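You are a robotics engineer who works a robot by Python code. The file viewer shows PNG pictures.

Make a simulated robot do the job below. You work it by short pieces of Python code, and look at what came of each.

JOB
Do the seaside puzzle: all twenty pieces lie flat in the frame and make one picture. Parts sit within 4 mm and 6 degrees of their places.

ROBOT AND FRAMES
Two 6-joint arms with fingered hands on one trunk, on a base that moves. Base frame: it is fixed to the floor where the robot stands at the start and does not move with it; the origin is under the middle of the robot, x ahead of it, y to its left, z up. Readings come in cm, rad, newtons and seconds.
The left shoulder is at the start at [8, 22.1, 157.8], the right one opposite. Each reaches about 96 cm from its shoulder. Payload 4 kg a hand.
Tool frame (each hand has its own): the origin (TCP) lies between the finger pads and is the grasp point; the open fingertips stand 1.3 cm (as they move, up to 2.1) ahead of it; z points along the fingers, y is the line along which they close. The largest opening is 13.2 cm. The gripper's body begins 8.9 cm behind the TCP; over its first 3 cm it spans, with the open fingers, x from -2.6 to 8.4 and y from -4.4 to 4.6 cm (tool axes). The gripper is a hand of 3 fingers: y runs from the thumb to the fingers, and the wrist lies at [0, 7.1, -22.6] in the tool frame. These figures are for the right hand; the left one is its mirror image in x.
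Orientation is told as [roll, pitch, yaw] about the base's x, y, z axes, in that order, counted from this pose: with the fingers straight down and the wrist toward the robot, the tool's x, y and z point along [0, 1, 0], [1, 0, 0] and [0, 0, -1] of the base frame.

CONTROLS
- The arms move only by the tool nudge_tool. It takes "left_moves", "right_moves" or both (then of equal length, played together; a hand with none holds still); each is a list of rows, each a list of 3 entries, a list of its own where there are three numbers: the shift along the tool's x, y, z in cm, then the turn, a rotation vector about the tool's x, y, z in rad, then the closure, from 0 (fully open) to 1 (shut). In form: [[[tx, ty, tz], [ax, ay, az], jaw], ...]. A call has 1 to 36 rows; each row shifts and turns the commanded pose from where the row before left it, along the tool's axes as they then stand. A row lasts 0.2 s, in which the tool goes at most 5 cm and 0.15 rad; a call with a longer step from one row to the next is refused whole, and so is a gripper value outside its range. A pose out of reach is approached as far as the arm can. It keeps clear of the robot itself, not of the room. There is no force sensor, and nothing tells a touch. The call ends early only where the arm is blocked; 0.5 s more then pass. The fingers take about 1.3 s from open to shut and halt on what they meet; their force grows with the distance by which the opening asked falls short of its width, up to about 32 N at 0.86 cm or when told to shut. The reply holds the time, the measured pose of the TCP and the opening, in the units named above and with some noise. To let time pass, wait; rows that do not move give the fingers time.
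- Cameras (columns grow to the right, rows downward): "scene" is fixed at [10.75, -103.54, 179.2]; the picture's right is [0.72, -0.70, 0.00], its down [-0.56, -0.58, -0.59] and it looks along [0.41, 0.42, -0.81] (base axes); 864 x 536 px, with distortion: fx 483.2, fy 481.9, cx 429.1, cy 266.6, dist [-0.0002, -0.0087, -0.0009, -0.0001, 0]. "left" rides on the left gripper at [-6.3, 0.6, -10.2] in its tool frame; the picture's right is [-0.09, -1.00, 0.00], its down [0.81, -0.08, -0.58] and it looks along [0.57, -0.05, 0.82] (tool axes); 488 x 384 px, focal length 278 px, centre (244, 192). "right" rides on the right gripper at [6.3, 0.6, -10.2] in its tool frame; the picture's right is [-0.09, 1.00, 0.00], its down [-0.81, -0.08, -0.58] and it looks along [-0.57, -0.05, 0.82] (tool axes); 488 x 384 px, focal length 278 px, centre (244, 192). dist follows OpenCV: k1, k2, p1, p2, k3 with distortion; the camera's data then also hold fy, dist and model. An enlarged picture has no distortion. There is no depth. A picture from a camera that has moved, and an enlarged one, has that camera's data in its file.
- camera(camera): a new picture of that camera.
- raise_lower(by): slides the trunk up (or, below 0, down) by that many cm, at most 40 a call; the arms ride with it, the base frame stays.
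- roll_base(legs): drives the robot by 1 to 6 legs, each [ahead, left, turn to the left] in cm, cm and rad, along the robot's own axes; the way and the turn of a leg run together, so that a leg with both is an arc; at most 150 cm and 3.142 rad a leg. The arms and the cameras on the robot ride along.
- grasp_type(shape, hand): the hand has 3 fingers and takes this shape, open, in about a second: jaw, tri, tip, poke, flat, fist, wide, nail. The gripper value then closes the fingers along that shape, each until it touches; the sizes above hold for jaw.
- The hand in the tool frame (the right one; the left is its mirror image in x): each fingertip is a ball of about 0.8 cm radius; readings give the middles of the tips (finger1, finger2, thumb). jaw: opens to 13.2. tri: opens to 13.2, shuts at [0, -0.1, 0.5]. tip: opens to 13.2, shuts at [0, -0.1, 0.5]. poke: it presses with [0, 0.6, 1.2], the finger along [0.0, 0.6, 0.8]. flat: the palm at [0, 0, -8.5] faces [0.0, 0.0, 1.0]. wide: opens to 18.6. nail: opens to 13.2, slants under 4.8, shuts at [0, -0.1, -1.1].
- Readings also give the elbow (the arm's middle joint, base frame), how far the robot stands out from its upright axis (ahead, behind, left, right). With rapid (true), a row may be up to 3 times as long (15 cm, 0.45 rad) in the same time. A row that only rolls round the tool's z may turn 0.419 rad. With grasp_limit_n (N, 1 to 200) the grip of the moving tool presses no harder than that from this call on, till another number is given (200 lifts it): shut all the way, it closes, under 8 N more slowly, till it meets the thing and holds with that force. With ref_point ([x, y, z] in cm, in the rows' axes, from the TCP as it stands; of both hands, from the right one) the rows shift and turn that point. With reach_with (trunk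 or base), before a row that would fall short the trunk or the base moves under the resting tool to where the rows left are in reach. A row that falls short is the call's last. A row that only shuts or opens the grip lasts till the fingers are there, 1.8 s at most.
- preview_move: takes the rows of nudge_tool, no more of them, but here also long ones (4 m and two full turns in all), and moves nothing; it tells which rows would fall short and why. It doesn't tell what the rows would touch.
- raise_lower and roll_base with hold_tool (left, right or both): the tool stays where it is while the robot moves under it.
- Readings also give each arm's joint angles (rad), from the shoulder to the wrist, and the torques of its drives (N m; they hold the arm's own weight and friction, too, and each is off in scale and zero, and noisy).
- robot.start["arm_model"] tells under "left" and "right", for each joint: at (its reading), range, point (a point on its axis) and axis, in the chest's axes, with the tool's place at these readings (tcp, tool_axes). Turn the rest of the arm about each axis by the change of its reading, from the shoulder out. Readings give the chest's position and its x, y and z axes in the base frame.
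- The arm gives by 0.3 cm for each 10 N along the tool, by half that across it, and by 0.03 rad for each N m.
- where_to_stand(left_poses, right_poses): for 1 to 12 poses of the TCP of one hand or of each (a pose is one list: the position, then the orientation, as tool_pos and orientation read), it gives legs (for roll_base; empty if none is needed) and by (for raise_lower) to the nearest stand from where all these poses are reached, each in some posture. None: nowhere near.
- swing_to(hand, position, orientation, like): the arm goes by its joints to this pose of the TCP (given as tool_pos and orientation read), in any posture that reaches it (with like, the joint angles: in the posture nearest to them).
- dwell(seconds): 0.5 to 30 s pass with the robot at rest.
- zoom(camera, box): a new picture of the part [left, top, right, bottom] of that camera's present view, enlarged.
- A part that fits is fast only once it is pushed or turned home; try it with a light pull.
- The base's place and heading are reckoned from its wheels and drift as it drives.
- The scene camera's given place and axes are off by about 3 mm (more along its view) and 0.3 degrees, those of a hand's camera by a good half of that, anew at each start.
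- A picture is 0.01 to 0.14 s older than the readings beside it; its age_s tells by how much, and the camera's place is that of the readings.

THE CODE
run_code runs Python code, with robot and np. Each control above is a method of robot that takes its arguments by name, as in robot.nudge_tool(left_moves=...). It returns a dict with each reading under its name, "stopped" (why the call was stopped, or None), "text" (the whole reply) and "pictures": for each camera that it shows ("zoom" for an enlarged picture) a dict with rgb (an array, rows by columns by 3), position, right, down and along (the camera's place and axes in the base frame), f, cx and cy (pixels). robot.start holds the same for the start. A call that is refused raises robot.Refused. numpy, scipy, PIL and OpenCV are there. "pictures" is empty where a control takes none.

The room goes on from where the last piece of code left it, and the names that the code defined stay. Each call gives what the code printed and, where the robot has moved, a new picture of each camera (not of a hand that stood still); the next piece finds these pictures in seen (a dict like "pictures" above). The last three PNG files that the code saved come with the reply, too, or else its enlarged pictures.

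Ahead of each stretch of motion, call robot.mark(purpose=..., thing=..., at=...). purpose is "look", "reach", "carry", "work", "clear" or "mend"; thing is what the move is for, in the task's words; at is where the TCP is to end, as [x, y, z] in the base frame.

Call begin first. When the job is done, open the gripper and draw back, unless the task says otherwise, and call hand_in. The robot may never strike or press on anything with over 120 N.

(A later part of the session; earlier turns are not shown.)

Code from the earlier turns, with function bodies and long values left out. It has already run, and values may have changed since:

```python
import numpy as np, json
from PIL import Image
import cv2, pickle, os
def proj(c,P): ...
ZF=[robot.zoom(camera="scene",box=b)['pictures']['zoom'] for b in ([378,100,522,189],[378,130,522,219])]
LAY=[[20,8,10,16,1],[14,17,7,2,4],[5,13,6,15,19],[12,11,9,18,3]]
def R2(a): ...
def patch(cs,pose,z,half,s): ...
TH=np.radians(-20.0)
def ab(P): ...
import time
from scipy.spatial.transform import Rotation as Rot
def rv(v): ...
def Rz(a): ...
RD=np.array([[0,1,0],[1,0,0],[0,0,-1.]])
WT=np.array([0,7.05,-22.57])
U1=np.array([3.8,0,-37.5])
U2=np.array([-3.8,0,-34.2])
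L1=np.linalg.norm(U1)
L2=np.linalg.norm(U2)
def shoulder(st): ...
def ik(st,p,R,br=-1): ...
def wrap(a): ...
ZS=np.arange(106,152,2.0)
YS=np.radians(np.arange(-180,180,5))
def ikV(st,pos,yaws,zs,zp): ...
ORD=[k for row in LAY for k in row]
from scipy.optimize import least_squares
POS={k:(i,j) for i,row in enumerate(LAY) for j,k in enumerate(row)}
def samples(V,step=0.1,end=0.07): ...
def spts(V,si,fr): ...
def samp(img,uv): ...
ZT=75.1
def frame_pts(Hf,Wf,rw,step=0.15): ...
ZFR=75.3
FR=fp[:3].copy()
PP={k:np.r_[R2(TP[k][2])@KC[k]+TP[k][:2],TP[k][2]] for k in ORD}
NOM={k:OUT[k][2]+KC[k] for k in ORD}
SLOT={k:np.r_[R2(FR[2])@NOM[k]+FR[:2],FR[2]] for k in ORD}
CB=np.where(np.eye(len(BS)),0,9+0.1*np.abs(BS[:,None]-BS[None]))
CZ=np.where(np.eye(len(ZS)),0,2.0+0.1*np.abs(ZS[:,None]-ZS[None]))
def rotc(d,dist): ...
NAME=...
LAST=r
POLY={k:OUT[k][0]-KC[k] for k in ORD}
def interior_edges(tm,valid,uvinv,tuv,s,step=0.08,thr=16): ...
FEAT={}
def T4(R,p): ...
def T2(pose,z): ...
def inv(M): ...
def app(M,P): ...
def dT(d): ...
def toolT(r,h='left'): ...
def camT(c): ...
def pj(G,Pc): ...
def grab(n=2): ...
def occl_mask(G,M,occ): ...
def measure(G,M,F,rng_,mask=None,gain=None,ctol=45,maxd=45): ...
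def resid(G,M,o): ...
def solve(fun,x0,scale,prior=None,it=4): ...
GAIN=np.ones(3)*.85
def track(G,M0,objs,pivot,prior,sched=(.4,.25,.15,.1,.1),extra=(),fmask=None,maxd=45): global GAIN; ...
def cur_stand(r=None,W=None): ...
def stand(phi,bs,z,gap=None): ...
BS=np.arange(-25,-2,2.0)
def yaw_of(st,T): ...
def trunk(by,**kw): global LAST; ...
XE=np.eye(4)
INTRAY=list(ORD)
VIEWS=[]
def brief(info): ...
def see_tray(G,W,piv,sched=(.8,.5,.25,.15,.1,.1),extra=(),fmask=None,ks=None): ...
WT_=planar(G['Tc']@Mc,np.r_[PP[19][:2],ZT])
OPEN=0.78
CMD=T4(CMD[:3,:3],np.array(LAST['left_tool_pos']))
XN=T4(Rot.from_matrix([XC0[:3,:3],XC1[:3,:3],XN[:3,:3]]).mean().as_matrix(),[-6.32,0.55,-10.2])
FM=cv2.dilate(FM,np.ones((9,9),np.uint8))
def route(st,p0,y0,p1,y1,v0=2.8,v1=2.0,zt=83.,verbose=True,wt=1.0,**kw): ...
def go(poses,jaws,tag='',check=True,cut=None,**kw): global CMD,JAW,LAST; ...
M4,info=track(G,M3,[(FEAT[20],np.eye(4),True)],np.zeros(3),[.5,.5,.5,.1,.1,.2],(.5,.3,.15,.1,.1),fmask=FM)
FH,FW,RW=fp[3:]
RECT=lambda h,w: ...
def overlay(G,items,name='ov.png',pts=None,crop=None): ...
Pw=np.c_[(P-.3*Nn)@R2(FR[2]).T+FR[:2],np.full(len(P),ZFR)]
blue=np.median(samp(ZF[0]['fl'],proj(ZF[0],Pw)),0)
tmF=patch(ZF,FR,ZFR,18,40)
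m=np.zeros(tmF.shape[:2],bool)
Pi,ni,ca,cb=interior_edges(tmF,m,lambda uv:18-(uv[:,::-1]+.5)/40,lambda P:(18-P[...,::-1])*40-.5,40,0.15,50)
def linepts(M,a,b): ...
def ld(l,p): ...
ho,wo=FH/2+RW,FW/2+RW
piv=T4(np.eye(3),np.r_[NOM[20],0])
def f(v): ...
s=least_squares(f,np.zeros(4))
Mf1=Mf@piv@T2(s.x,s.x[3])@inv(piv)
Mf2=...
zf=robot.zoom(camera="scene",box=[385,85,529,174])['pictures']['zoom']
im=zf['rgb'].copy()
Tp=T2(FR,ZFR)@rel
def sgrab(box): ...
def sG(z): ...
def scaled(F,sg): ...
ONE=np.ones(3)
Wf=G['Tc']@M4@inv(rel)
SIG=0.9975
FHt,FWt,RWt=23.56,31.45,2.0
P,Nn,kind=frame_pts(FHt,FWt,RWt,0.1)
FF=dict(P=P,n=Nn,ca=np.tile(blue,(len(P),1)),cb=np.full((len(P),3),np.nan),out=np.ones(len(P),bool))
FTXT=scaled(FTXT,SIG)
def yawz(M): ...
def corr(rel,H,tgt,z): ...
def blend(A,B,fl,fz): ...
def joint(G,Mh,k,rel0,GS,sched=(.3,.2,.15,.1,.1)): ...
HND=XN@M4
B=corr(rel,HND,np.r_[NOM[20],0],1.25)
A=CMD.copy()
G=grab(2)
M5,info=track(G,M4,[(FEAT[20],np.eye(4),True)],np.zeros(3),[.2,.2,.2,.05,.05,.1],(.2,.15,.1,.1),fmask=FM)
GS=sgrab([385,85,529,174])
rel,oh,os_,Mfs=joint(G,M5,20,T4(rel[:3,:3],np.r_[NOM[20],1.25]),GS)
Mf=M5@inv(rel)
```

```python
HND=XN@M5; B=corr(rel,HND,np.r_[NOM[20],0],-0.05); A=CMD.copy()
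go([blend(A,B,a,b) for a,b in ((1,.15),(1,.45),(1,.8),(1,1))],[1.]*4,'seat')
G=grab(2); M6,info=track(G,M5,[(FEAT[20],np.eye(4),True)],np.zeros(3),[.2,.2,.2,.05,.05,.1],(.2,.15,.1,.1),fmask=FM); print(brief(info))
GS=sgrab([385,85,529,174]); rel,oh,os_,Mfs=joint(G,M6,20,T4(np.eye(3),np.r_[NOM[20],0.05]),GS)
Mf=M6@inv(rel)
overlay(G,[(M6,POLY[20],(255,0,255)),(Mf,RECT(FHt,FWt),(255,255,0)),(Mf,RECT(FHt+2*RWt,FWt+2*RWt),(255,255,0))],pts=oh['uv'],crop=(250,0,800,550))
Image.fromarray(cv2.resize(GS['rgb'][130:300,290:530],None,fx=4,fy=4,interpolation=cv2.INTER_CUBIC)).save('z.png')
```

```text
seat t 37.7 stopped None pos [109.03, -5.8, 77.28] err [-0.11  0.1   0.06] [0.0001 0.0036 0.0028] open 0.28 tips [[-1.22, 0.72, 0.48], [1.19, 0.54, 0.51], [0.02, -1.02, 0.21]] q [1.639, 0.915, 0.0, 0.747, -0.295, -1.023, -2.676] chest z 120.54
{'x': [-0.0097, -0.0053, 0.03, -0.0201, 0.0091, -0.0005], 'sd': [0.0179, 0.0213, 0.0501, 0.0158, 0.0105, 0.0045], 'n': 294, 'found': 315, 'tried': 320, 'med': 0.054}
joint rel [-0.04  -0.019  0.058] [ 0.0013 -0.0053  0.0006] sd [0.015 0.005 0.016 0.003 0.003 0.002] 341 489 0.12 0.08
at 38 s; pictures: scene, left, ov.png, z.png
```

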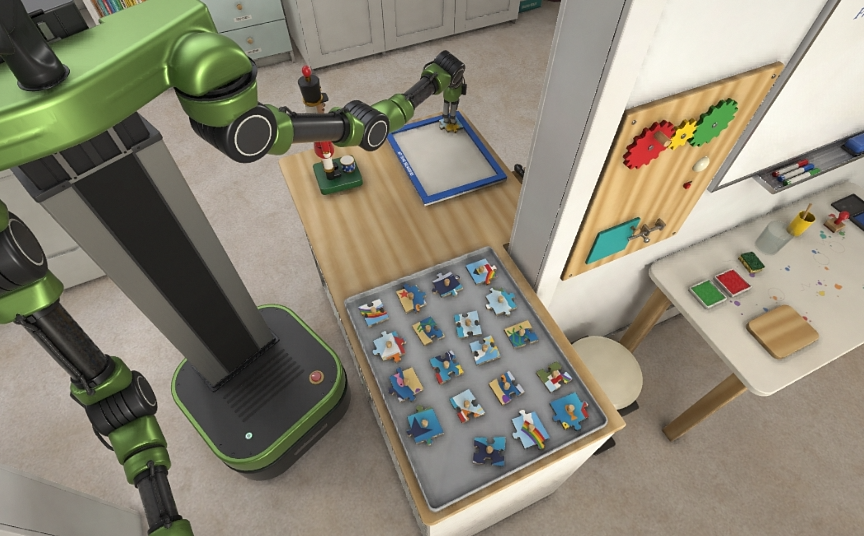

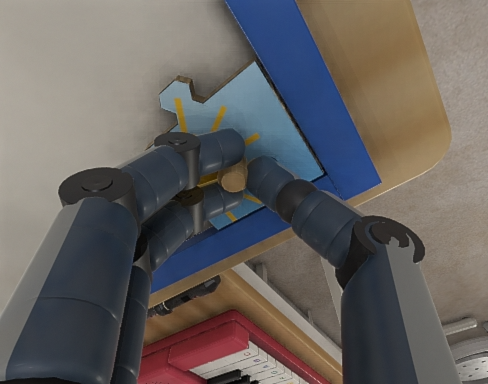

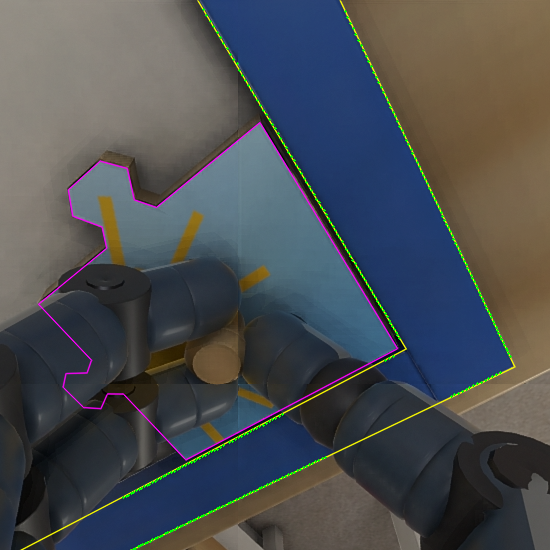

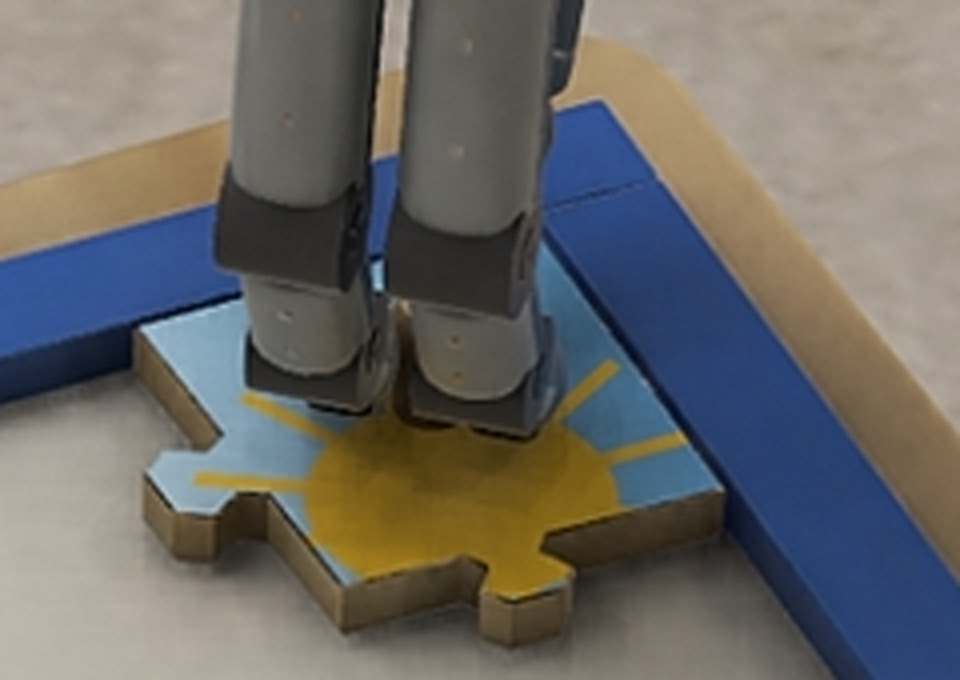

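```python
ZS0=0.05   # top of a seated piece over the rail
def set_frame(Tc,Mf,piv,keep_yaw=0.0):
    global FRT,SLOT,ZSL
    Wf=inv(WT_)@Tc@XE@Mf; p=app(Wf,np.r_[piv,0]); y=yawz(Wf) if not keep_yaw else FRT[2]+(1-keep_yaw)*wrap(yawz(Wf)-FRT[2])
    FRT=np.r_[p[:2]-R2(y)@piv,y]; ZSL=p[2]
    SLOT={k:np.r_[R2(FRT[2])@NOM[k]+FRT[:2],FRT[2]] for k in ORD}
set_frame(G['Tc'],Mf,NOM[20]); print(FRT,np.degrees(FRT[2]),ZSL,FR)
PLACED={20:np.r_[rel[:2,3],yawz(rel)]}; INTRAY.remove(20)
def cost_tab(pos,yaws,zp,slip):
    Cc=[]
    for bs in BS:
        st=stand(0,bs,0); q,mg,c=ikV(st,pos,yaws,ZS,zp); q2,mg2,c2=ikV(st,pos,yaws,ZS,zp+4)
        mg=np.minimum(mg,mg2+.03); ok=(q[...,3]>0.55)&(mg>0.06)&(c>2.0)
        cc=np.where(ok,8*np.maximum(0.2-mg,0)+4*np.maximum(0.85-q[...,3],0)+0.4*np.maximum(4.5-c,0),1e6)
        if slip: 
            sg=np.sign(q[...,6]); bad=(np.roll(cc,1,0)>1e5)|(np.roll(cc,-1,0)>1e5)|(np.roll(sg,1,0)!=sg)|(np.roll(sg,-1,0)!=sg); cc=np.where(bad,cc+3,cc)
        Cc.append(cc)
    return np.array(Cc)
def unw(pos,yaws):
    o=[];sg=[]
    for bs in BS:
        S=shoulder(stand(0,bs,0)); az=np.arctan2(pos[1]-S[1],pos[0]-S[0]); o.append(az+wrap(yaws-az)); sg.append(np.sign(wrap(yaws-az)))
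    return np.array(o),np.array(sg)
def mktab(ks): return {k:(cost_tab(PP[k],YS-SLOT[k][2]+PP[k][2],76.4,0),cost_tab(SLOT[k],YS,76.9,1),*unw(PP[k],YS-SLOT[k][2]+PP[k][2]),*unw(SLOT[k],YS)) for k in ks}
def plan(order,TAB,b0,z0,y0,pos0,sg0,XL=5.,XEm=3.):
    back=[];V=None
    for n,k in enumerate(order):
        cp,cs,up,gp,us,gs=TAB[k]
        if V is None:
            ib=np.argmin(np.abs(BS-b0)); iz=np.argmin(np.abs(ZS-z0))
            A=cp+(CB[ib][:,None]+rotc(up-y0,np.linalg.norm(PP[k][:2]-pos0[:2]))+XEm*(gp!=sg0))[:,:,None]+CZ[iz]; b1=None
        else:
            X=V[:,:,:,None]+CZ[None,None]; az_=X.argmin(2); X=X.min(2)
            dist=np.linalg.norm(PP[k][:2]-SLOT[order[n-1]][:2])
            M=(CB[:,None,:,None]+rotc(up[None,None]-uprev[:,:,None,None],dist)+XEm*(gp[None,None]!=gprev[:,:,None,None])).reshape(-1,len(BS),len(YS)).astype(np.float32)
            A=np.zeros_like(cp); ai=np.zeros(cp.shape,int)
            for z in range(len(ZS)):
                xz=X[:,:,z].ravel(); sel=np.nonzero(xz<X.min()+25)[0]
                if len(sel)==0: A[:,:,z]=1e6; continue
                Y=xz[sel,None,None].astype(np.float32)+M[sel]; ai[:,:,z]=sel[Y.argmin(0)]; A[:,:,z]=Y.min(0)
            A=A+cp; b1=(az_,ai)
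        X=A[:,:,:,None]+CZ[None,None]; az2=X.argmin(2); X=X.min(2)
        dist=np.linalg.norm(PP[k][:2]-SLOT[k][:2])
        M=CB[:,None,:]+rotc(us.T[None]-up[:,:,None],dist)+XL*(gs.T[None]!=gp[:,:,None])
        Y=X[:,:,None,:]+M[:,:,:,None]; ab2=Y.argmin(0).transpose(1,0,2); V=Y.min(0).transpose(1,0,2)+cs
        back.append((b1,az2,ab2,up,us,gp,gs)); uprev=us; gprev=gs
    s=np.unravel_index(V.argmin(),V.shape); tot=V.min(); out=[]
    for n in range(len(order)-1,-1,-1):
        b1,az2,ab2,up,us,gp,gs=back[n]; b,y,z=s; pb=ab2[b,y,z]; pz=az2[pb,y,z]; k=order[n]
        out.append(dict(k=k,pb=BS[pb],pz=ZS[pz],py=up[pb,y],sb=BS[b],sz=ZS[z],sy=us[b,y],cp=TAB[k][0][pb,y,pz],cs=TAB[k][1][b,y,z],gp=gp[pb,y],gs=gs[b,y]))
        if b1 is not None:
            bb,yy=np.unravel_index(b1[1][pb,y,pz],(len(BS),len(YS))); s=(bb,yy,b1[0][bb,yy,pz])
    return tot,out[::-1]
def show(pl):
    print('total',round(pl[0],1))
    for d in pl[1]: print(f"{d['k']:3d} pick b {d['pb']:4.0f} z {d['pz']:4.0f} yaw {np.degrees(d['py']):5.0f} {d['gp']:+.0f} c {d['cp']:.1f} | place b {d['sb']:4.0f} z {d['sz']:4.0f} yaw {np.degrees(d['sy']):5.0f} {d['gs']:+.0f} c {d['cs']:.1f}")
ST=cur_stand(); B0=ab(shoulder(ST))[1]; BS=B0+np.arange(-18,9,3.); 
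CB=np.where(np.eye(len(BS)),0,8+0.1*np.abs(BS[:,None]-BS[None]))
TAB=mktab(INTRAY); T0=inv(WT_)@CMD
t0=time.time()
for order in ([8,10,16,1,14,17,7,2,4,5,12,13,11,6,9,15,18,19,3],[8,14,17,10,7,16,5,13,12,11,6,9,1,2,4,15,19,18,3]):
    show(plan(order,TAB,B0,ST[3],yaw_of(ST,T0),T0[:3,3],-1))
print(time.time()-t0)
```

```text
[ 96.32605731 -21.29196762  -0.37227159] -21.32959118186818 75.66069584740214 [ 97.60594342 -20.21966804  -0.36987353]
total 124.6
  8 pick b   -9 z  120 yaw  -192 -1 c 0.2 | place b   -9 z  116 yaw  -100 -1 c 0.8
 10 pick b   -9 z  116 yaw    86 +1 c 0.5 | place b   -9 z  116 yaw    85 +1 c 0.7
 16 pick b   -9 z  122 yaw    44 +1 c 0.6 | place b   -9 z  122 yaw   130 +1 c 0.0
  1 pick b   -9 z  122 yaw    96 +1 c 0.9 | place b   -9 z  122 yaw   -85 -1 c 1.5
 14 pick b   -9 z  130 yaw  -150 -1 c 1.5 | place b   -9 z  130 yaw  -155 -1 c 0.6
 17 pick b   -9 z  130 yaw  -252 -1 c 0.3 | place b   -9 z  122 yaw   -75 -1 c 0.8
  7 pick b   -9 z  122 yaw    84 +1 c 0.9 | place b   -9 z  122 yaw    95 +1 c 0.3
  2 pick b   -9 z  122 yaw    97 +1 c 0.9 | place b  -27 z  122 yaw   -85 -1 c 0.6
  4 pick b  -27 z  122 yaw  -204 -1 c 0.0 | place b  -27 z  122 yaw  -120 -1 c 0.0
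  5 pick b  -27 z  122 yaw  -147 -1 c 0.7 | place b  -12 z  122 yaw  -145 -1 c 0.7
 12 pick b  -12 z  150 yaw  -123 -1 c 0.1 | place b  -12 z  130 yaw  -130 -1 c 1.2
 13 pick b  -12 z  130 yaw  -245 -1 c 0.5 | place b  -12 z  130 yaw   -65 -1 c 0.6
 11 pick b  -12 z  134 yaw  -149 -1 c 0.8 | place b  -12 z  134 yaw  -150 -1 c 0.5
  6 pick b  -12 z  134 yaw  -213 -1 c 0.0 | place b  -12 z  128 yaw  -130 -1 c 0.0
  9 pick b  -12 z  128 yaw  -150 -1 c 0.9 | place b  -12 z  128 yaw  -155 -1 c 0.0
 15 pick b  -12 z  128 yaw  -221 -1 c 0.0 | place b  -12 z  136 yaw    75 +1 c 0.0
 18 pick b  -12 z  136 yaw   -10 +1 c 0.8 | place b  -12 z  136 yaw   165 +1 c 0.0
 19 pick b  -12 z  136 yaw     1 +1 c 0.0 | place b  -12 z  136 yaw   -90 -1 c 0.0
  3 pick b  -12 z  136 yaw  -185 -1 c 0.0 | place b  -12 z  136 yaw   -95 -1 c 0.0
total 122.4
  8 pick b   -9 z  120 yaw  -217 -1 c 0.6 | place b   -9 z  120 yaw  -125 -1 c 0.1
 14 pick b   -9 z  130 yaw  -150 -1 c 1.5 | place b   -9 z  130 yaw  -155 -1 c 0.6
 17 pick b   -9 z  130 yaw  -252 -1 c 0.3 | place b   -9 z  122 yaw   -75 -1 c 0.8
 10 pick b  -24 z  122 yaw  -154 -1 c 1.1 | place b  -24 z  122 yaw  -155 -1 c 0.8
  7 pick b  -24 z  130 yaw  -161 -1 c 0.0 | place b  -24 z  130 yaw  -150 -1 c 0.5
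 16 pick b  -24 z  130 yaw  -211 -1 c 1.1 | place b  -24 z  118 yaw  -125 -1 c 0.0
  5 pick b  -24 z  118 yaw  -152 -1 c 0.9 | place b  -12 z  130 yaw  -150 -1 c 0.8
 13 pick b  -12 z  130 yaw  -245 -1 c 0.5 | place b  -12 z  130 yaw   -65 -1 c 0.6
 12 pick b  -12 z  150 yaw  -123 -1 c 0.1 | place b  -12 z  142 yaw  -130 -1 c 1.3
 11 pick b  -12 z  142 yaw  -144 -1 c 0.0 | place b  -12 z  142 yaw  -145 -1 c 0.4
  6 pick b  -12 z  128 yaw  -208 -1 c 0.0 | place b  -12 z  128 yaw  -125 -1 c 0.0
  9 pick b  -12 z  128 yaw  -150 -1 c 0.9 | place b  -12 z  142 yaw  -155 -1 c 0.0
  1 pick b  -12 z  142 yaw  -109 -1 c 0.6 | place b  -12 z  124 yaw    70 +1 c 0.9
  2 pick b  -12 z  124 yaw    97 +1 c 0.9 | place b  -12 z  124 yaw   -85 -1 c 0.7
  4 pick b  -12 z  124 yaw  -219 -1 c 0.3 | place b  -12 z  124 yaw  -135 -1 c 0.0
 15 pick b  -12 z  124 yaw  -206 -1 c 0.0 | place b  -12 z  136 yaw    90 +1 c 0.0
 19 pick b  -12 z  136 yaw   -14 +1 c 0.0 | place b  -12 z  136 yaw  -105 -1 c 0.0
 18 pick b  -12 z  136 yaw  -255 -1 c 0.0 | place b  -12 z  136 yaw   -80 -1 c 0.1
  3 pick b  -12 z  136 yaw  -185 -1 c 0.0 | place b  -12 z  136 yaw   -95 -1 c 0.0
0.9089541435241699
at 38 s; pictures: none, as the robot has not moved
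```

```python
import random
def valid(order):
    done=set(PLACED)
    for k in order:
        i,j=POS[k]
        if (i>0 and LAY[i-1][j] not in done) or (j>0 and LAY[i][j-1] not in done): return False
        done.add(k)
    return True
args=(B0,ST[3],yaw_of(ST,T0),T0[:3,3],-1)
random.seed(1); cur=[8,14,17,10,7,16,5,13,12,11,6,9,1,2,4,15,19,18,3]; cc=plan(cur,TAB,*args)[0]; best=(cc,cur); t0=time.time(); seenO={}
while time.time()-t0<100:
    o=cur[:]; 
    for _ in range(random.choice((1,1,2))):
        for tr in range(200):
            o2=o[:]; a=random.randrange(len(o)); L=random.choice((1,1,2,3)); blk=o2[a:a+L]; del o2[a:a+L]; b=random.randrange(len(o2)+1); o2[b:b]=blk
            if o2!=o and valid(o2): o=o2;break
    key=tuple(o)
    if key not in seenO: seenO[key]=plan(o,TAB,*args)[0]
    c=seenO[key]
    if c<cc+random.expovariate(1/1.0): cur,cc=o,c
    if c<best[0]: best=(c,o)
print(len(seenO),best); show(plan(best[1],TAB,*args))
```

```text
244 (np.float64(109.01402012908234), [14, 8, 17, 10, 5, 13, 7, 16, 12, 11, 6, 1, 2, 9, 4, 15, 19, 18, 3])
total 109.0
 14 pick b   -9 z  130 yaw  -150 -1 c 1.5 | place b   -9 z  130 yaw  -155 -1 c 0.6
  8 pick b   -9 z  130 yaw  -232 -1 c 0.0 | place b   -9 z  124 yaw  -140 -1 c 0.1
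 17 pick b   -9 z  124 yaw  -252 -1 c 0.6 | place b   -9 z  124 yaw   -75 -1 c 0.9
 10 pick b  -24 z  124 yaw  -154 -1 c 0.8 | place b  -24 z  118 yaw  -155 -1 c 0.3
  5 pick b  -24 z  118 yaw  -152 -1 c 0.9 | place b  -12 z  130 yaw  -150 -1 c 0.8
 13 pick b  -12 z  130 yaw  -245 -1 c 0.5 | place b  -12 z  130 yaw   -65 -1 c 0.6
  7 pick b  -12 z  130 yaw  -171 -1 c 0.0 | place b  -12 z  130 yaw  -160 -1 c 0.0
 16 pick b  -12 z  130 yaw  -221 -1 c 0.0 | place b  -12 z  130 yaw  -135 -1 c 0.1
 12 pick b  -12 z  150 yaw  -123 -1 c 0.1 | place b  -12 z  142 yaw  -130 -1 c 1.3
 11 pick b  -12 z  142 yaw  -144 -1 c 0.0 | place b  -12 z  142 yaw  -145 -1 c 0.4
  6 pick b  -12 z  142 yaw  -208 -1 c 0.0 | place b  -12 z  142 yaw  -125 -1 c 0.0
  1 pick b  -12 z  142 yaw  -109 -1 c 0.6 | place b  -12 z  124 yaw    70 +1 c 0.9
  2 pick b  -12 z  124 yaw    97 +1 c 0.9 | place b  -12 z  124 yaw   -85 -1 c 0.7
  9 pick b  -12 z  124 yaw  -150 -1 c 1.0 | place b  -12 z  124 yaw  -155 -1 c 0.2
  4 pick b  -12 z  124 yaw  -234 -1 c 0.0 | place b  -12 z  124 yaw  -150 -1 c 0.0
 15 pick b  -12 z  124 yaw  -221 -1 c 0.0 | place b  -12 z  136 yaw    75 +1 c 0.0
 19 pick b  -12 z  136 yaw   -14 +1 c 0.0 | place b  -12 z  136 yaw  -105 -1 c 0.0
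 18 pick b  -12 z  136 yaw  -255 -1 c 0.0 | place b  -12 z  136 yaw   -80 -1 c 0.1
  3 pick b  -12 z  136 yaw  -185 -1 c 0.0 | place b  -12 z  136 yaw   -95 -1 c 0.0
at 38 s; pictures: none, as the robot has not moved
```

```python
ORDER=best[1]; PLAN={d['k']:d for d in plan(ORDER,TAB,*args)[1]}
LOG=[]; EPOCH=0; GH=1.55; KOFF=np.array([0.04,0.28,0.])
def report(r,tag=''):
    Tt=toolT(r); E=Tt[:3,3]-CMD[:3,3]; er=Rot.from_matrix(Tt[:3,:3]@CMD[:3,:3].T).as_rotvec(); LOG.append((CMD.copy(),Tt))
    print(f"{tag}: t {r['t']} pos {r['left_tool_pos']} err {E.round(2)} {er.round(3)} open {r['left_opening']} chest {r['chest position'][2]}",r['stopped'] or '')
def resync():
    global CMD
    if not LOG: return
    y=np.mean([yawz(T[:3,:3]@C[:3,:3].T) for C,T in LOG])*.7; E=T4(Rz(y),[0,0,0]); E[:3,3]=np.mean([T[:3,3]-app(E,C[:3,3]) for C,T in LOG],0)
    CMD=E@CMD; LOG.clear()
def grasp_pose(k,yaw,dz=0): return np.r_[PP[k][:2],ZT+GH+dz]-Rz(yaw)@RD@KOFF
def place_pose(k,H,dz,near):
    yaw=SLOT[k][2]-yawz(RD@H[:3,:3]); yaw=near+wrap(yaw-near)
    return np.r_[SLOT[k][:2],ZSL+dz]-Rz(yaw)@RD@H[:3,3],yaw
def travel(p1,y1,ztrunk,v0,v1,jaw,pre=(),tag='',base_b=None):
    """pre: poses (readings) played first. The trunk rises as the lift or sinks as the descent."""
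    dz=ztrunk-cur_stand()[3]; dz=0 if abs(dz)<1.5 else dz; pre=list(pre)
    st=cur_stand(); start=inv(WT_)@(pre[-1] if pre else CMD); p0=start[:3,3].copy(); y0=yaw_of(st,start)
    if dz>0: st[3]+=dz; p0[2]+=dz; v0=max(v0-dz,0)
    pe=p1+[0,0,-min(dz,0)]; v1=max(v1+min(dz,0),0); room=36-(len(pre) if dz<=0 else 0)
    Pr,Rr,sr,inf=route(st,p0,y0,pe,y1,v0,v1,room=room)
    if not inf['ok']: raise RuntimeError('no good route')
    poses=[WT_@T4(R,p) for p,R in zip(Pr,Rr)]
    if dz>0:
        if pre: go(pre,[jaw]*len(pre),'let go')
        trunk(dz); pre=[]
    go(pre+poses,[jaw]*(len(pre)+len(poses)),tag,cut=len(pre)+len(poses)//2 if len(poses)>room else None)
    if dz<0: trunk(dz)
def release_rows(): return [CMD@T4(np.eye(3),[0,0,-z]) for z in (.12,.2,.4)]
def calib():
    global XE
    keys=sorted({(v['g'],v['e']) for v in VIEWS}); W0={}
    for key in keys: v=[v for v in VIEWS if (v['g'],v['e'])==key][-1]; W0[key]=v['Tc']@v['M']
    def res(x):
        X=dT(x[:6]); r=[x[:3]/.2,x[3:6]/.003]
        for v in VIEWS:
            n=keys.index((v['g'],v['e'])); W=W0[keys[n]]@dT(x[6+6*n:12+6*n]); Mi=inv(v['M']); piv=Mi[:3,3]+Mi[:3,2]*13
            Wv=v['Tc']@X@v['M']; r+=[v['w']*(app(Wv,piv)-app(W,piv))/.08,v['w']*Rot.from_matrix(Wv[:3,:3]@W[:3,:3].T).as_rotvec()/.0025]
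        return np.concatenate(r)
    s=least_squares(res,np.zeros(6+6*len(keys)),loss='soft_l1',f_scale=2,x_scale=np.tile([1,1,1,.01,.01,.01],len(keys)+1)); XE=dT(s.x[:6]); print('mount',s.x[:6].round(3),'rms',np.sqrt(np.mean(s.fun**2)).round(2))
    return {key:W0[key]@dT(s.x[6+6*n:12+6*n]) for n,key in enumerate(keys)}
def scene_frame():
    return sgrab([382,108,526,197]),sgrab([382,122,526,211])
MFS=inv(GS['Tc'])@T2(FR,ZFR); MFS[:3,3]*=SIG
def survey(verbose=True):
    """places of the laid pieces from the fixed camera"""
    Gs=scene_frame(); out=[]
    for k in PLACED:
        G_=Gs[0] if POS[k][0]<2 or POS[k][1]<3 else Gs[1]; x=np.zeros(3); p0=PLACED[k]
        mask=cv2.dilate(occl_mask(G_,None,[(MFS@T2(p,ZS0),'knob',None) for p in PLACED.values()]),np.ones((3,3),np.uint8))
        for rg in (.25,.15,.1):
            o=measure(G_,MFS@T2(p0+x,ZS0),FEAT[k],rg,mask,ONE*.95,maxd=300,ctol=35)
            if o is None or len(o['w'])<30: break
            x,sd,r=solve(lambda x:(resid(G_,MFS@T2(p0+x,ZS0),o),o['w']),x,.3,[.3,.3,.05])
        fr=0 if o is None else (np.abs(r)<.3).sum()/max(o['tried'],1) if len(o['w'])>=30 else 0
        if fr>.55: SURV[k]=p0+x
        out.append(f"{k}:({(p0+x)[0]-NOM[k][0]:+.2f},{(p0+x)[1]-NOM[k][1]:+.2f},{np.degrees((p0+x)[2]):+.1f}|{fr:.2f})")
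    if verbose: print('survey',' '.join(out))
    return Gs
SURV={}
def reach(k,pre=None,sched=(.8,.5,.25,.15,.1,.1)):
    global G,MT,WT_
    d=PLAN[k]; p1=grasp_pose(k,d['py'],2.5)
    robot.mark(purpose="reach",thing=NAME[k],at=app(WT_,p1-[0,0,2.5]).round(1).tolist())
    travel(p1,d['py'],d['pz'],2.2,1.0,OPEN,pre if pre is not None else [],'hover')
    look_pick(k,sched)
def look_pick(k,sched=(.8,.5,.25,.15,.1,.1)):
    global G,MT,MP
    G=grab(2); MT,info=see_tray(G,WT_,np.r_[PP[k][:2],ZT],sched); VIEWS.append(dict(Tc=G['Tc'],M=MT,g='T',e=EPOCH,w=1))
    MP,i2=track(G,MT@T2(PP[k],ZT),[(FEAT[k],np.eye(4),True)],np.zeros(3),[.3,.3,.03,.003,.003,.05],(.25,.15,.1))
    print('piece',i2['x'].round(3),i2['n'],'knob in tool',(XN@XE@MP)[:3,3].round(2)); assert i2['n']>150
    overlay(G,[(MT@T2(PP[j],ZT),POLY[j],(255,0,255)) for j in INTRAY],crop=(150,0,850,520))
def let_go(k):
    robot.mark(purpose="clear",thing=NAME[k],at=(CMD[:3,3]+[0,0,3]).round(1).tolist())
    go(release_rows(),[OPEN]*3,'let go')
VIEWS.append(dict(Tc=G['Tc'],M=Mf,g='F',e=0,w=.7))
let_go(20)
reach(14)
Gs=survey()
```

```text
let go: t 38.8 pos [108.98, -5.81, 77.5] err [-0.16  0.09 -0.12] [0.    0.004 0.005] open 3.06 chest 120.54 
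Traceback (most recent call last):
  File "code44", line 66, in reach
    travel(p1,d['py'],d['pz'],2.2,1.0,OPEN,pre if pre is not None else [],'hover')
    ~~~~~~^^^^^^^^^^^^^^^^^^^^^^^^^^^^^^^^^^^^^^^^^^^^^^^^^^^^^^^^^^^^^^^^^^^^^^^^
  File "code44", line 22, in travel
    Pr,Rr,sr,inf=route(st,p0,y0,pe,y1,v0,v1,room=room)
                 ~~~~~^^^^^^^^^^^^^^^^^^^^^^^^^^^^^^^^
  File "code36", line 31, in route
    P,R,_=mk(np.zeros(25)); q,D,cl=ikP(st,P,R); me=np.minimum(q-LIM[:,0],LIM[:,1]-q)
                                   ~~~^^^^^^^^
  File "code36", line 4, in ikP
    cb=(D*D-L1*L1-L2*L2)/(2*L1*L2); bend=np.arccos(np.clip(cb,-.999,.999)); q4=bend+o1+o2
                                                                               ~~~~~~~^~~
ValueError: operands could not be broadcast together with shapes (74,) (19,)
at 39 s; pictures: scene, left
```

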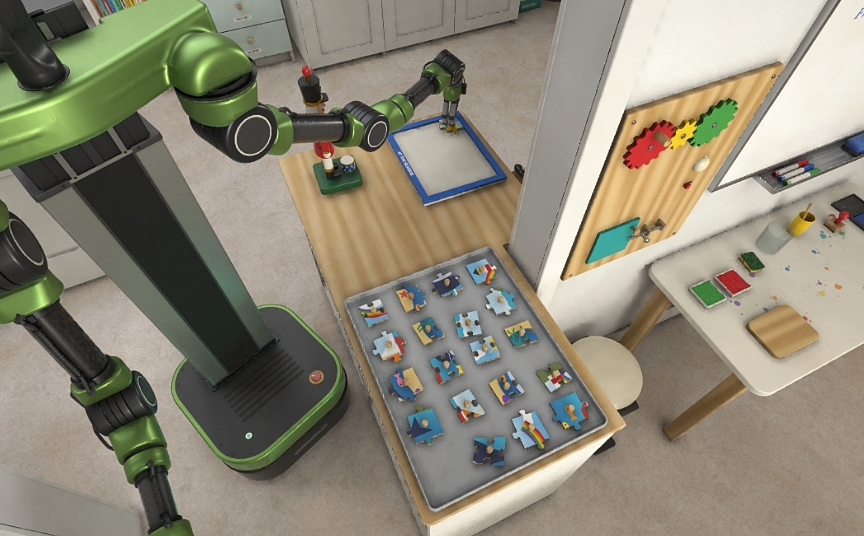

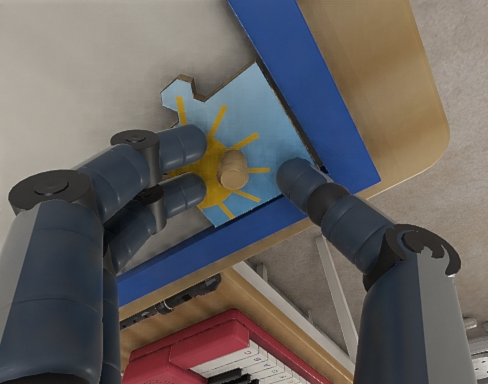

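```python
o1=np.arctan2(3.8,37.5);o2=np.arctan2(3.8,34.2)
print(L1,L2,U1,U2,WT,TH,ZT); Tm=inv(WT_)@toolT(LAST); print(ik(cur_stand(),Tm[:3,3],Tm[:3,:3]).round(3),LAST['left_joint angles'])
reach(14)
Gs=survey()
```

```text
37.692041600316635 34.410463524922186 [  3.8   0.  -37.5] [ -3.8   0.  -34.2] [  0.     7.05 -22.57] -0.3490658503988659 75.1
[ 1.633  0.897  0.     0.785 -0.297 -1.046 -2.675] [1.639, 0.909, 0.0, 0.764, -0.293, -1.035, -2.679]
route {'n': 24, 'mg': 0.05, 'cl': [4.5, 5.0, 10.4], 'tilt': 0.01, 'D': 69.2, 'low': 0.0, 'zmax': 87.5, 'len': 102, 'd': 96, 'cost': np.float64(31.4), 'ok': True}
trunk: t 40.6 pos [108.99, -5.87, 87.28] err [-0.15  0.03 -0.16] [0.002 0.005 0.005] open 2.92 chest 130.05 
hover: t 46.5 pos [46.94, -79.05, 79.27] err [-0.11  0.09 -0.19] [ 0.002  0.002 -0.003] open 2.91 chest 130.05 
tray {'x': [-0.218, -0.2062, 0.1259, -0.0023, -0.0013, -0.002], 'sd': [0.0034, 0.0041, 0.0065, 0.0004, 0.0004, 0.0003], 'n': 2967, 'found': 3211, 'tried': 4140, 'med': 0.089}
piece [ 0.003 -0.009 -0.002 -0.    -0.    -0.   ] 373 knob in tool [0.25 0.36 3.86]
survey 20:(-0.10,-0.12,-1.1|0.75)
at 47 s; pictures: scene, right, left, ov.png
```

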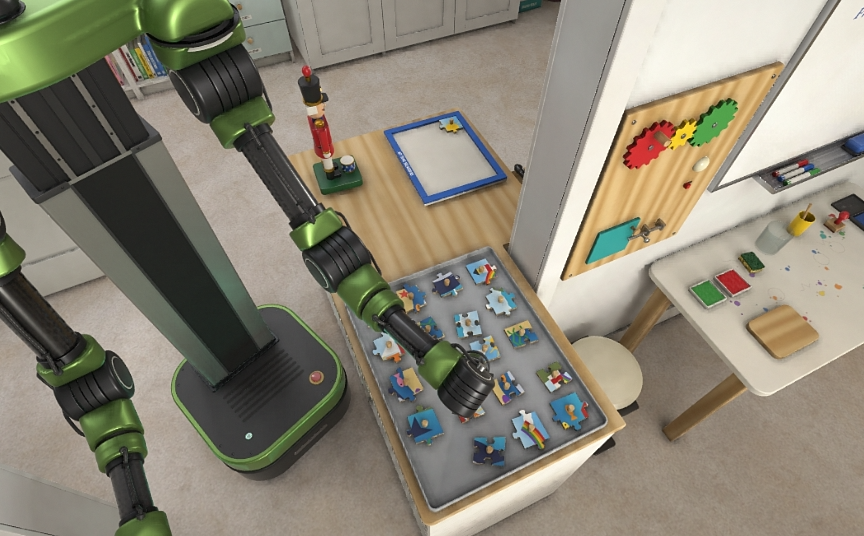

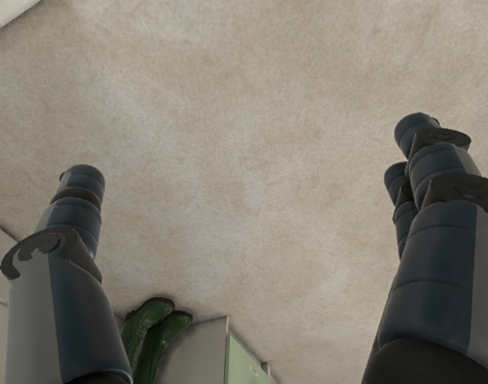

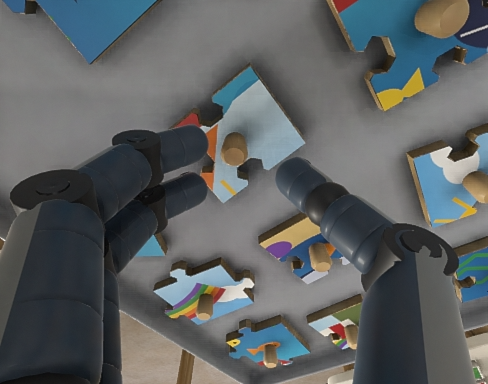

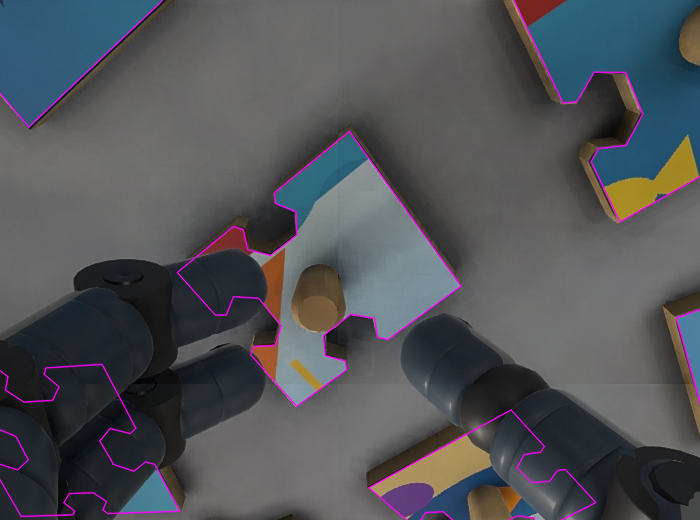

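```python
def held(G,M0,k,prior=(.3,.3,.3,.06,.06,.2),sched=(.5,.3,.15,.1,.1)):
    M,info=track(G,M0,[(FEAT[k],np.eye(4),True)],np.zeros(3),list(prior),sched,fmask=FM); H=XN@XE@M
    print(f"held: n {info['n']}/{info['tried']} med {info['med']:.2f} at {H[:3,3].round(2)} tilt {H[:2,2].round(3)} turn {np.degrees(info['x'][5]):.1f}"); return M,info
def grip(k,force=10):
    global G,MH,HND
    d=(XN@XE@MP)[:3,3]-KOFF-[0,0,GH]; assert np.abs(d[:2]).max()<.7
    poses=[CMD@T4(np.eye(3),d*[a,a,f]) for a,f in ((.8,.3),(1,.72),(1,1))]; poses.append(poses[-1])
    go(poses,[OPEN]*3+[1.0],'grip',grasp_limit_n=force); print('tips',LAST['left_fingertips'])
    G=grab(2); MH,info=held(G,inv(XN@XE)@T4(np.eye(3),-d)@XN@XE@MP,k); HND=XN@XE@MH
    assert info['n']>.6*info['tried'] and np.abs(HND[:2,3]-KOFF[:2]).max()<.3 and np.abs(HND[:2,2]).max()<.08
    INTRAY.remove(k)
HOV=1.25
def carry(k):
    d=PLAN[k]; p1,y1=place_pose(k,HND,HOV,d['sy'])
    robot.mark(purpose="carry",thing=NAME[k],at=app(WT_,p1-[0,0,HOV]).round(1).tolist())
    travel(p1,y1,d['sz'],2.8,1.8,1.0,[],'carry')
def group(): return [(FF,np.eye(4),False),(FTXT,np.eye(4),False)]+[(FEAT[j],T2(p,ZS0),True) for j,p in PLACED.items()]
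def poly_at(k,p): return POLY[k]@R2(p[2]).T+p[:2]
def neighbours(k): return [j for j in PLACED if j!=k and abs(POS[j][0]-POS[k][0])<=1 and abs(POS[j][1]-POS[k][1])<=1]
DENSE={k:np.vstack([POLY[k],spts(POLY[k],*samples(POLY[k],.25))]) for k in ORD}
def sdist(Pts,V):
    A=V;Bv=np.roll(V,-1,0)-V; t=np.clip(((Pts[:,None]-A)*Bv).sum(-1)/(Bv*Bv).sum(-1),0,1); d=np.linalg.norm(Pts[:,None]-A-t[...,None]*Bv,axis=-1).min(1)
    y0=A[:,1];y1=y0+Bv[:,1]; cr=((y0>Pts[:,1:2])!=(y1>Pts[:,1:2]))&(Pts[:,0:1]<A[:,0]+(Pts[:,1:2]-y0)/np.where(Bv[:,1]==0,1e-9,Bv[:,1])*Bv[:,0])
    return np.where(cr.sum(1)%2==1,-d,d)
def gaps(k,p):
    Q=DENSE[k]@R2(p[2]).T+p[:2]; g=[np.minimum(FHt/2-np.abs(Q[:,0]),FWt/2-np.abs(Q[:,1]))]
    for j in neighbours(k): g+=[sdist(Q,poly_at(j,PLACED[j])),sdist(poly_at(j,PLACED[j]),poly_at(k,p))]
    return np.concatenate(g)
def target(k):
    from scipy.optimize import minimize
    nom=np.r_[NOM[k],0]
    def f(x):
        g=gaps(k,nom+x*[1,1,.25]); soft=-np.log(np.exp(-g/.012).sum())*.012+.04
        return (x@x)*.22+max(.13-soft,0)**2
    x=minimize(f,np.zeros(3),method='Nelder-Mead',options=dict(xatol=2e-3,fatol=1e-6,initial_simplex=np.vstack([np.zeros(3),-.05*np.eye(3)]))).x*[1,1,.25]
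    print(f"target {x[:2].round(2)} {np.degrees(x[2]):.1f} deg, least gap {gaps(k,nom+x).min():.3f} (nominal {gaps(k,nom).min():.3f})"); return nom+x
def look_place(k,first=False,Mg0=None):
    global G,MH,MG,REL,HND,GS
    G=grab(2); MH,ih=held(G,MH,k,(.2,.2,.2,.05,.05,.1),(.3,.2,.15,.1,.1)); piv=np.r_[NOM[k],0]
    Mr=inv(G['Tc']@XE)@WT_@T2(FRT,ZSL); Mg0=Mr if Mg0 is None else T4(Rz(0),[0,0,0])@Mg0
    ex=[(MH,'prism',POLY[k])]
    MG,ig=track(G,Mg0,group(),piv,[.5,.5,.3,.006,.006,.02],(.6,.4,.25,.15,.1,.1) if first else (.3,.2,.15,.1,.1),ex,FM,maxd=35)
    rel_h=inv(MG)@MH
    u,v=pj(dict(f=483.2,cx=429.1,cy=266.6),app(MFS,piv)); GS=sgrab([int(u-72),int(v-50),int(u+72),int(v+39)])
    x=np.zeros(12); Pv=T4(np.eye(3),piv); Mg0_,Mh0_=MG,MH; mg=lambda x:Mg0_@Pv@dT(x[:6])@inv(Pv); mh=lambda x:Mh0_@dT(x[6:])
    up=(G['Tc']@XE)[2,:3]
    for rg in (.2,.12,.1):
        os_=measure(GS,MFS@inv(mg(x))@mh(x),FEAT[k],rg,cv2.dilate(occl_mask(GS,None,[(MFS@inv(mg(x))@mh(x),'knob',None)]),np.ones((5,5),np.uint8)),ONE*.8,maxd=300,ctol=35)
        def fun(x):
            r=[resid(G,mg(x),ig['O']),resid(G,mh(x),ih['O']),np.cross(mg(x)[:3,2],up)/.004*.3]; w=[ig['O']['w']*min(1,600/len(ig['O']['w'])),ih['O']['w'],np.full(3,10.)]
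            if os_ is not None and len(os_['w'])>40: r.append(resid(GS,MFS@inv(mg(x))@mh(x),os_)); w.append(os_['w']*.5)
            return np.concatenate(r),np.concatenate(w)
        x,sd,r=solve(fun,x,.35,[.3,.3,.3,.01,.01,.02,.2,.2,.2,.03,.03,.03])
    MG,MH=mg(x),mh(x); REL=inv(MG)@MH; HND=XN@XE@MH; ns=0 if os_ is None else len(os_['w'])
    print(f"group n {ig['n']}/{ig['tried']} med {ig['med']:.2f} moved {ig['x'].round(3)} | hand only {(rel_h[:3,3]-piv).round(2)} | with scene ({ns}) {(REL[:3,3]-piv).round(3)} yaw {np.degrees(yawz(REL)):.2f} tilt {REL[:2,2].round(3)} gap {gaps(k,np.r_[REL[:2,3],yawz(REL)]).min():.3f}")
    overlay(G,[(MG@T2(p,ZS0),POLY[j],(0,255,255)) for j,p in PLACED.items()]+[(MH,POLY[k],(255,0,255)),(MG,RECT(FHt,FWt),(255,255,0)),(MG,RECT(FHt+2*RWt,FWt+2*RWt),(255,255,0))],crop=(150,0,850,560))
    assert ig['n']>100 and ih['n']>.5*ih['tried']
PLACED.update(SURV)
grip(14); carry(14); look_place(14,True); TG=target(14)
```

```text
grip: t 49.2 pos [47.0, -79.35, 76.87] err [-0.1   0.01 -0.28] [ 0.002  0.002 -0.003] open 0.51 chest 130.05 
tips [[-1.1, 1.04, 0.42], [1.1, 0.76, 0.38], [-0.02, -0.89, 0.32]]
held: n 177/192 med 0.11 at [0.1  0.4  1.43] tilt [-0.054  0.009] turn -3.0
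route {'n': 26, 'mg': 0.06, 'cl': [3.3, 5.0, 9.8], 'tilt': 0.01, 'D': 69.6, 'low': 0.0, 'zmax': 82.8, 'len': 108, 'd': 94, 'cost': np.float64(34.7), 'ok': True}
carry: t 55.7 pos [103.67, -3.81, 78.59] err [-0.08  0.08 -0.06] [ 0.005 -0.     0.001] open 0.47 chest 130.11 
held: n 171/191 med 0.12 at [0.14 0.37 1.47] tilt [-0.061  0.021] turn -2.5
group n 718/770 med 0.10 moved [-0.076  0.055  0.141  0.001  0.004  0.002] | hand only [-0.06 -0.09  1.1 ] | with scene (244) [-0.097 -0.076  1.146] yaw -2.81 tilt [-0.082  0.006] gap 0.013
target [-0.08 -0.02] -0.7 deg, least gap 0.096 (nominal -0.027)
at 56 s; pictures: scene, left, ov.png
```

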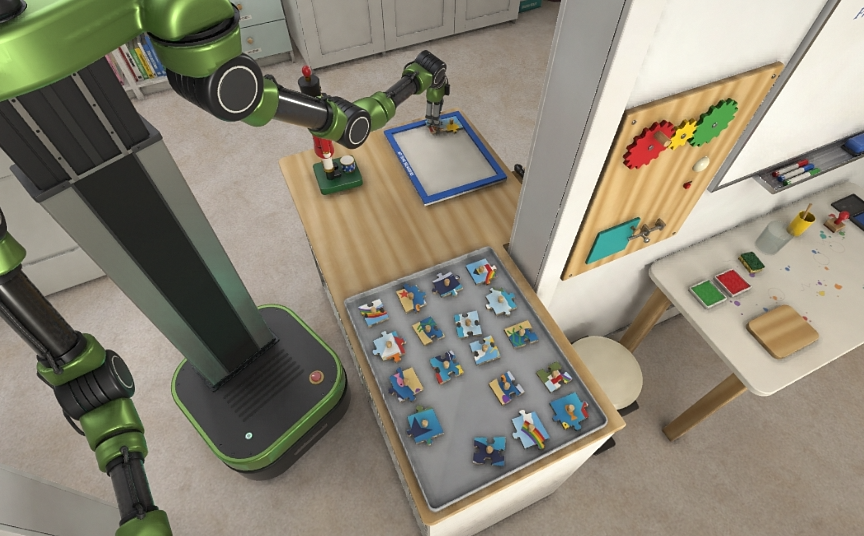

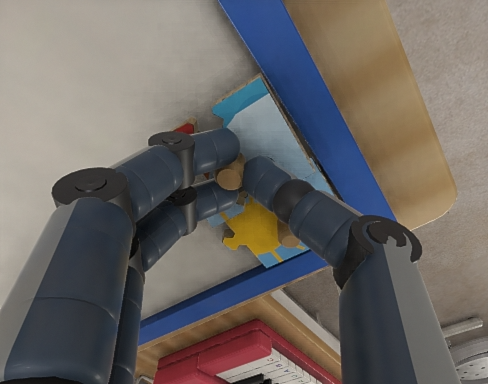

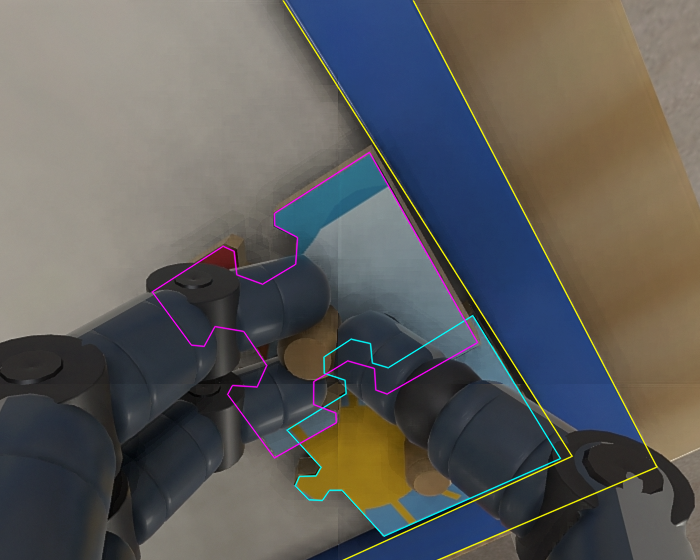

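```python
def corr(rel,H,tgt,z,level=True):
    R=Rz(tgt[2]) if level else Rz(tgt[2]-yawz(rel))@rel[:3,:3]
    return CMD@H@inv(rel)@T4(R,[tgt[0],tgt[1],z])@inv(H)
def after(Bpose,Apose): return inv(XN@XE)@inv(Bpose)@Apose@XN@XE@MG
def align(k,z=1.1):
    A=CMD.copy(); B=corr(REL,HND,TG,z,np.abs(REL[:2,2]).max()>.025)
    go([blend(A,B,a,b) for a,b in ((.45,.4),(.9,.85),(1,1))],[1.]*3,'align'); look_place(k,Mg0=after(B,A))
def seat(k,z=0.0):
    A=CMD.copy(); B=corr(REL,HND,TG,z,np.abs(REL[:2,2]).max()>.025)
    go([blend(A,B,a,b) for a,b in ((.8,.03),(1,.12),(1,.42),(1,.78),(1,1))],[1.]*5,'seat'); look_place(k,Mg0=after(B,A))
    return abs(REL[2,3]-ZS0)<.17 and np.abs(REL[:2,2]).max()<.03
VIEWS.append(dict(Tc=G['Tc'],M=MG,g='F',e=EPOCH,w=1))
align(14)
```

```text
align: t 56.5 pos [103.78, -3.75, 78.49] err [-0.1   0.12 -0.1 ] [-0.003  0.001 -0.001] open 0.47 chest 130.11 
held: n 172/191 med 0.11 at [0.13 0.37 1.46] tilt [-0.061  0.05 ] turn 0.2
group n 746/773 med 0.12 moved [ 0.145 -0.041  0.07   0.002 -0.002  0.   ] | hand only [-0.2   0.02  0.98] | with scene (311) [-0.247  0.042  1.091] yaw -0.72 tilt [-0.008 -0.022] gap -0.001
at 57 s; pictures: scene, left, ov.png
```

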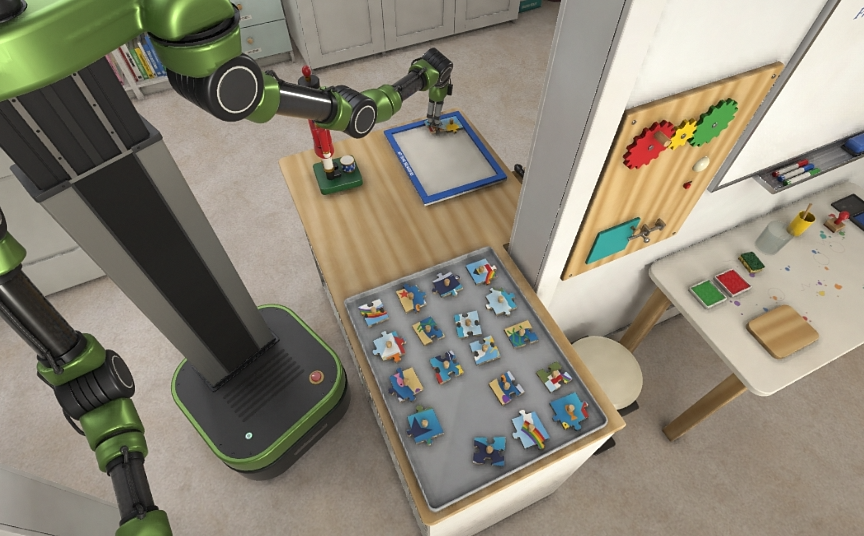

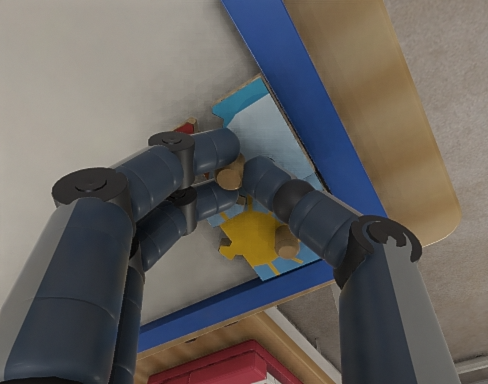

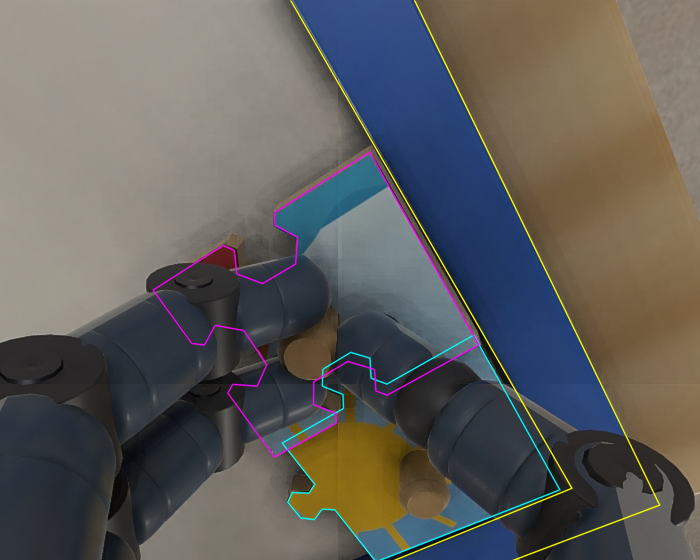

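```python
DATA=[]
def step(k,z,prof,tgt=None,tag='lower'):
    tgt=TG if tgt is None else tgt
    A=CMD.copy(); r0=REL.copy(); g0=MG.copy(); B=corr(REL,HND,tgt,z,np.abs(REL[:2,2]).max()>.03)
    go([blend(A,B,a,b) for a,b in prof],[1.]*len(prof),tag); look_place(k,Mg0=after(B,A))
    DATA.append(dict(k=k,A=A,B=B,g0=g0,g1=MG.copy(),st=cur_stand()))
    print('  asked',(np.r_[tgt[:2],z]-r0[:3,3]).round(2),'missed by',(REL[:3,3]-np.r_[tgt[:2],z]).round(2),round(np.degrees(yawz(REL)-tgt[2]),2))
step(14,0.5,((.8,.05),(1,.2),(1,.6),(1,1)))
```

```text
lower: t 57.7 pos [103.73, -3.85, 77.82] err [-0.29  0.12 -0.18] [-0.003  0.001 -0.001] open 0.47 chest 130.11 
held: n 165/192 med 0.12 at [0.11 0.38 1.4 ] tilt [-0.054  0.072] turn 0.1
group n 759/781 med 0.13 moved [ 0.104 -0.044 -0.083  0.001 -0.     0.001] | hand only [-0.17  0.03  0.55] | with scene (337) [-0.167  0.029  0.571] yaw -0.59 tilt [-0.007 -0.032] gap 0.049
  asked [ 0.16 -0.06 -0.59] missed by [-0.08  0.04  0.07] 0.09
at 58 s; pictures: scene, left, ov.png
```

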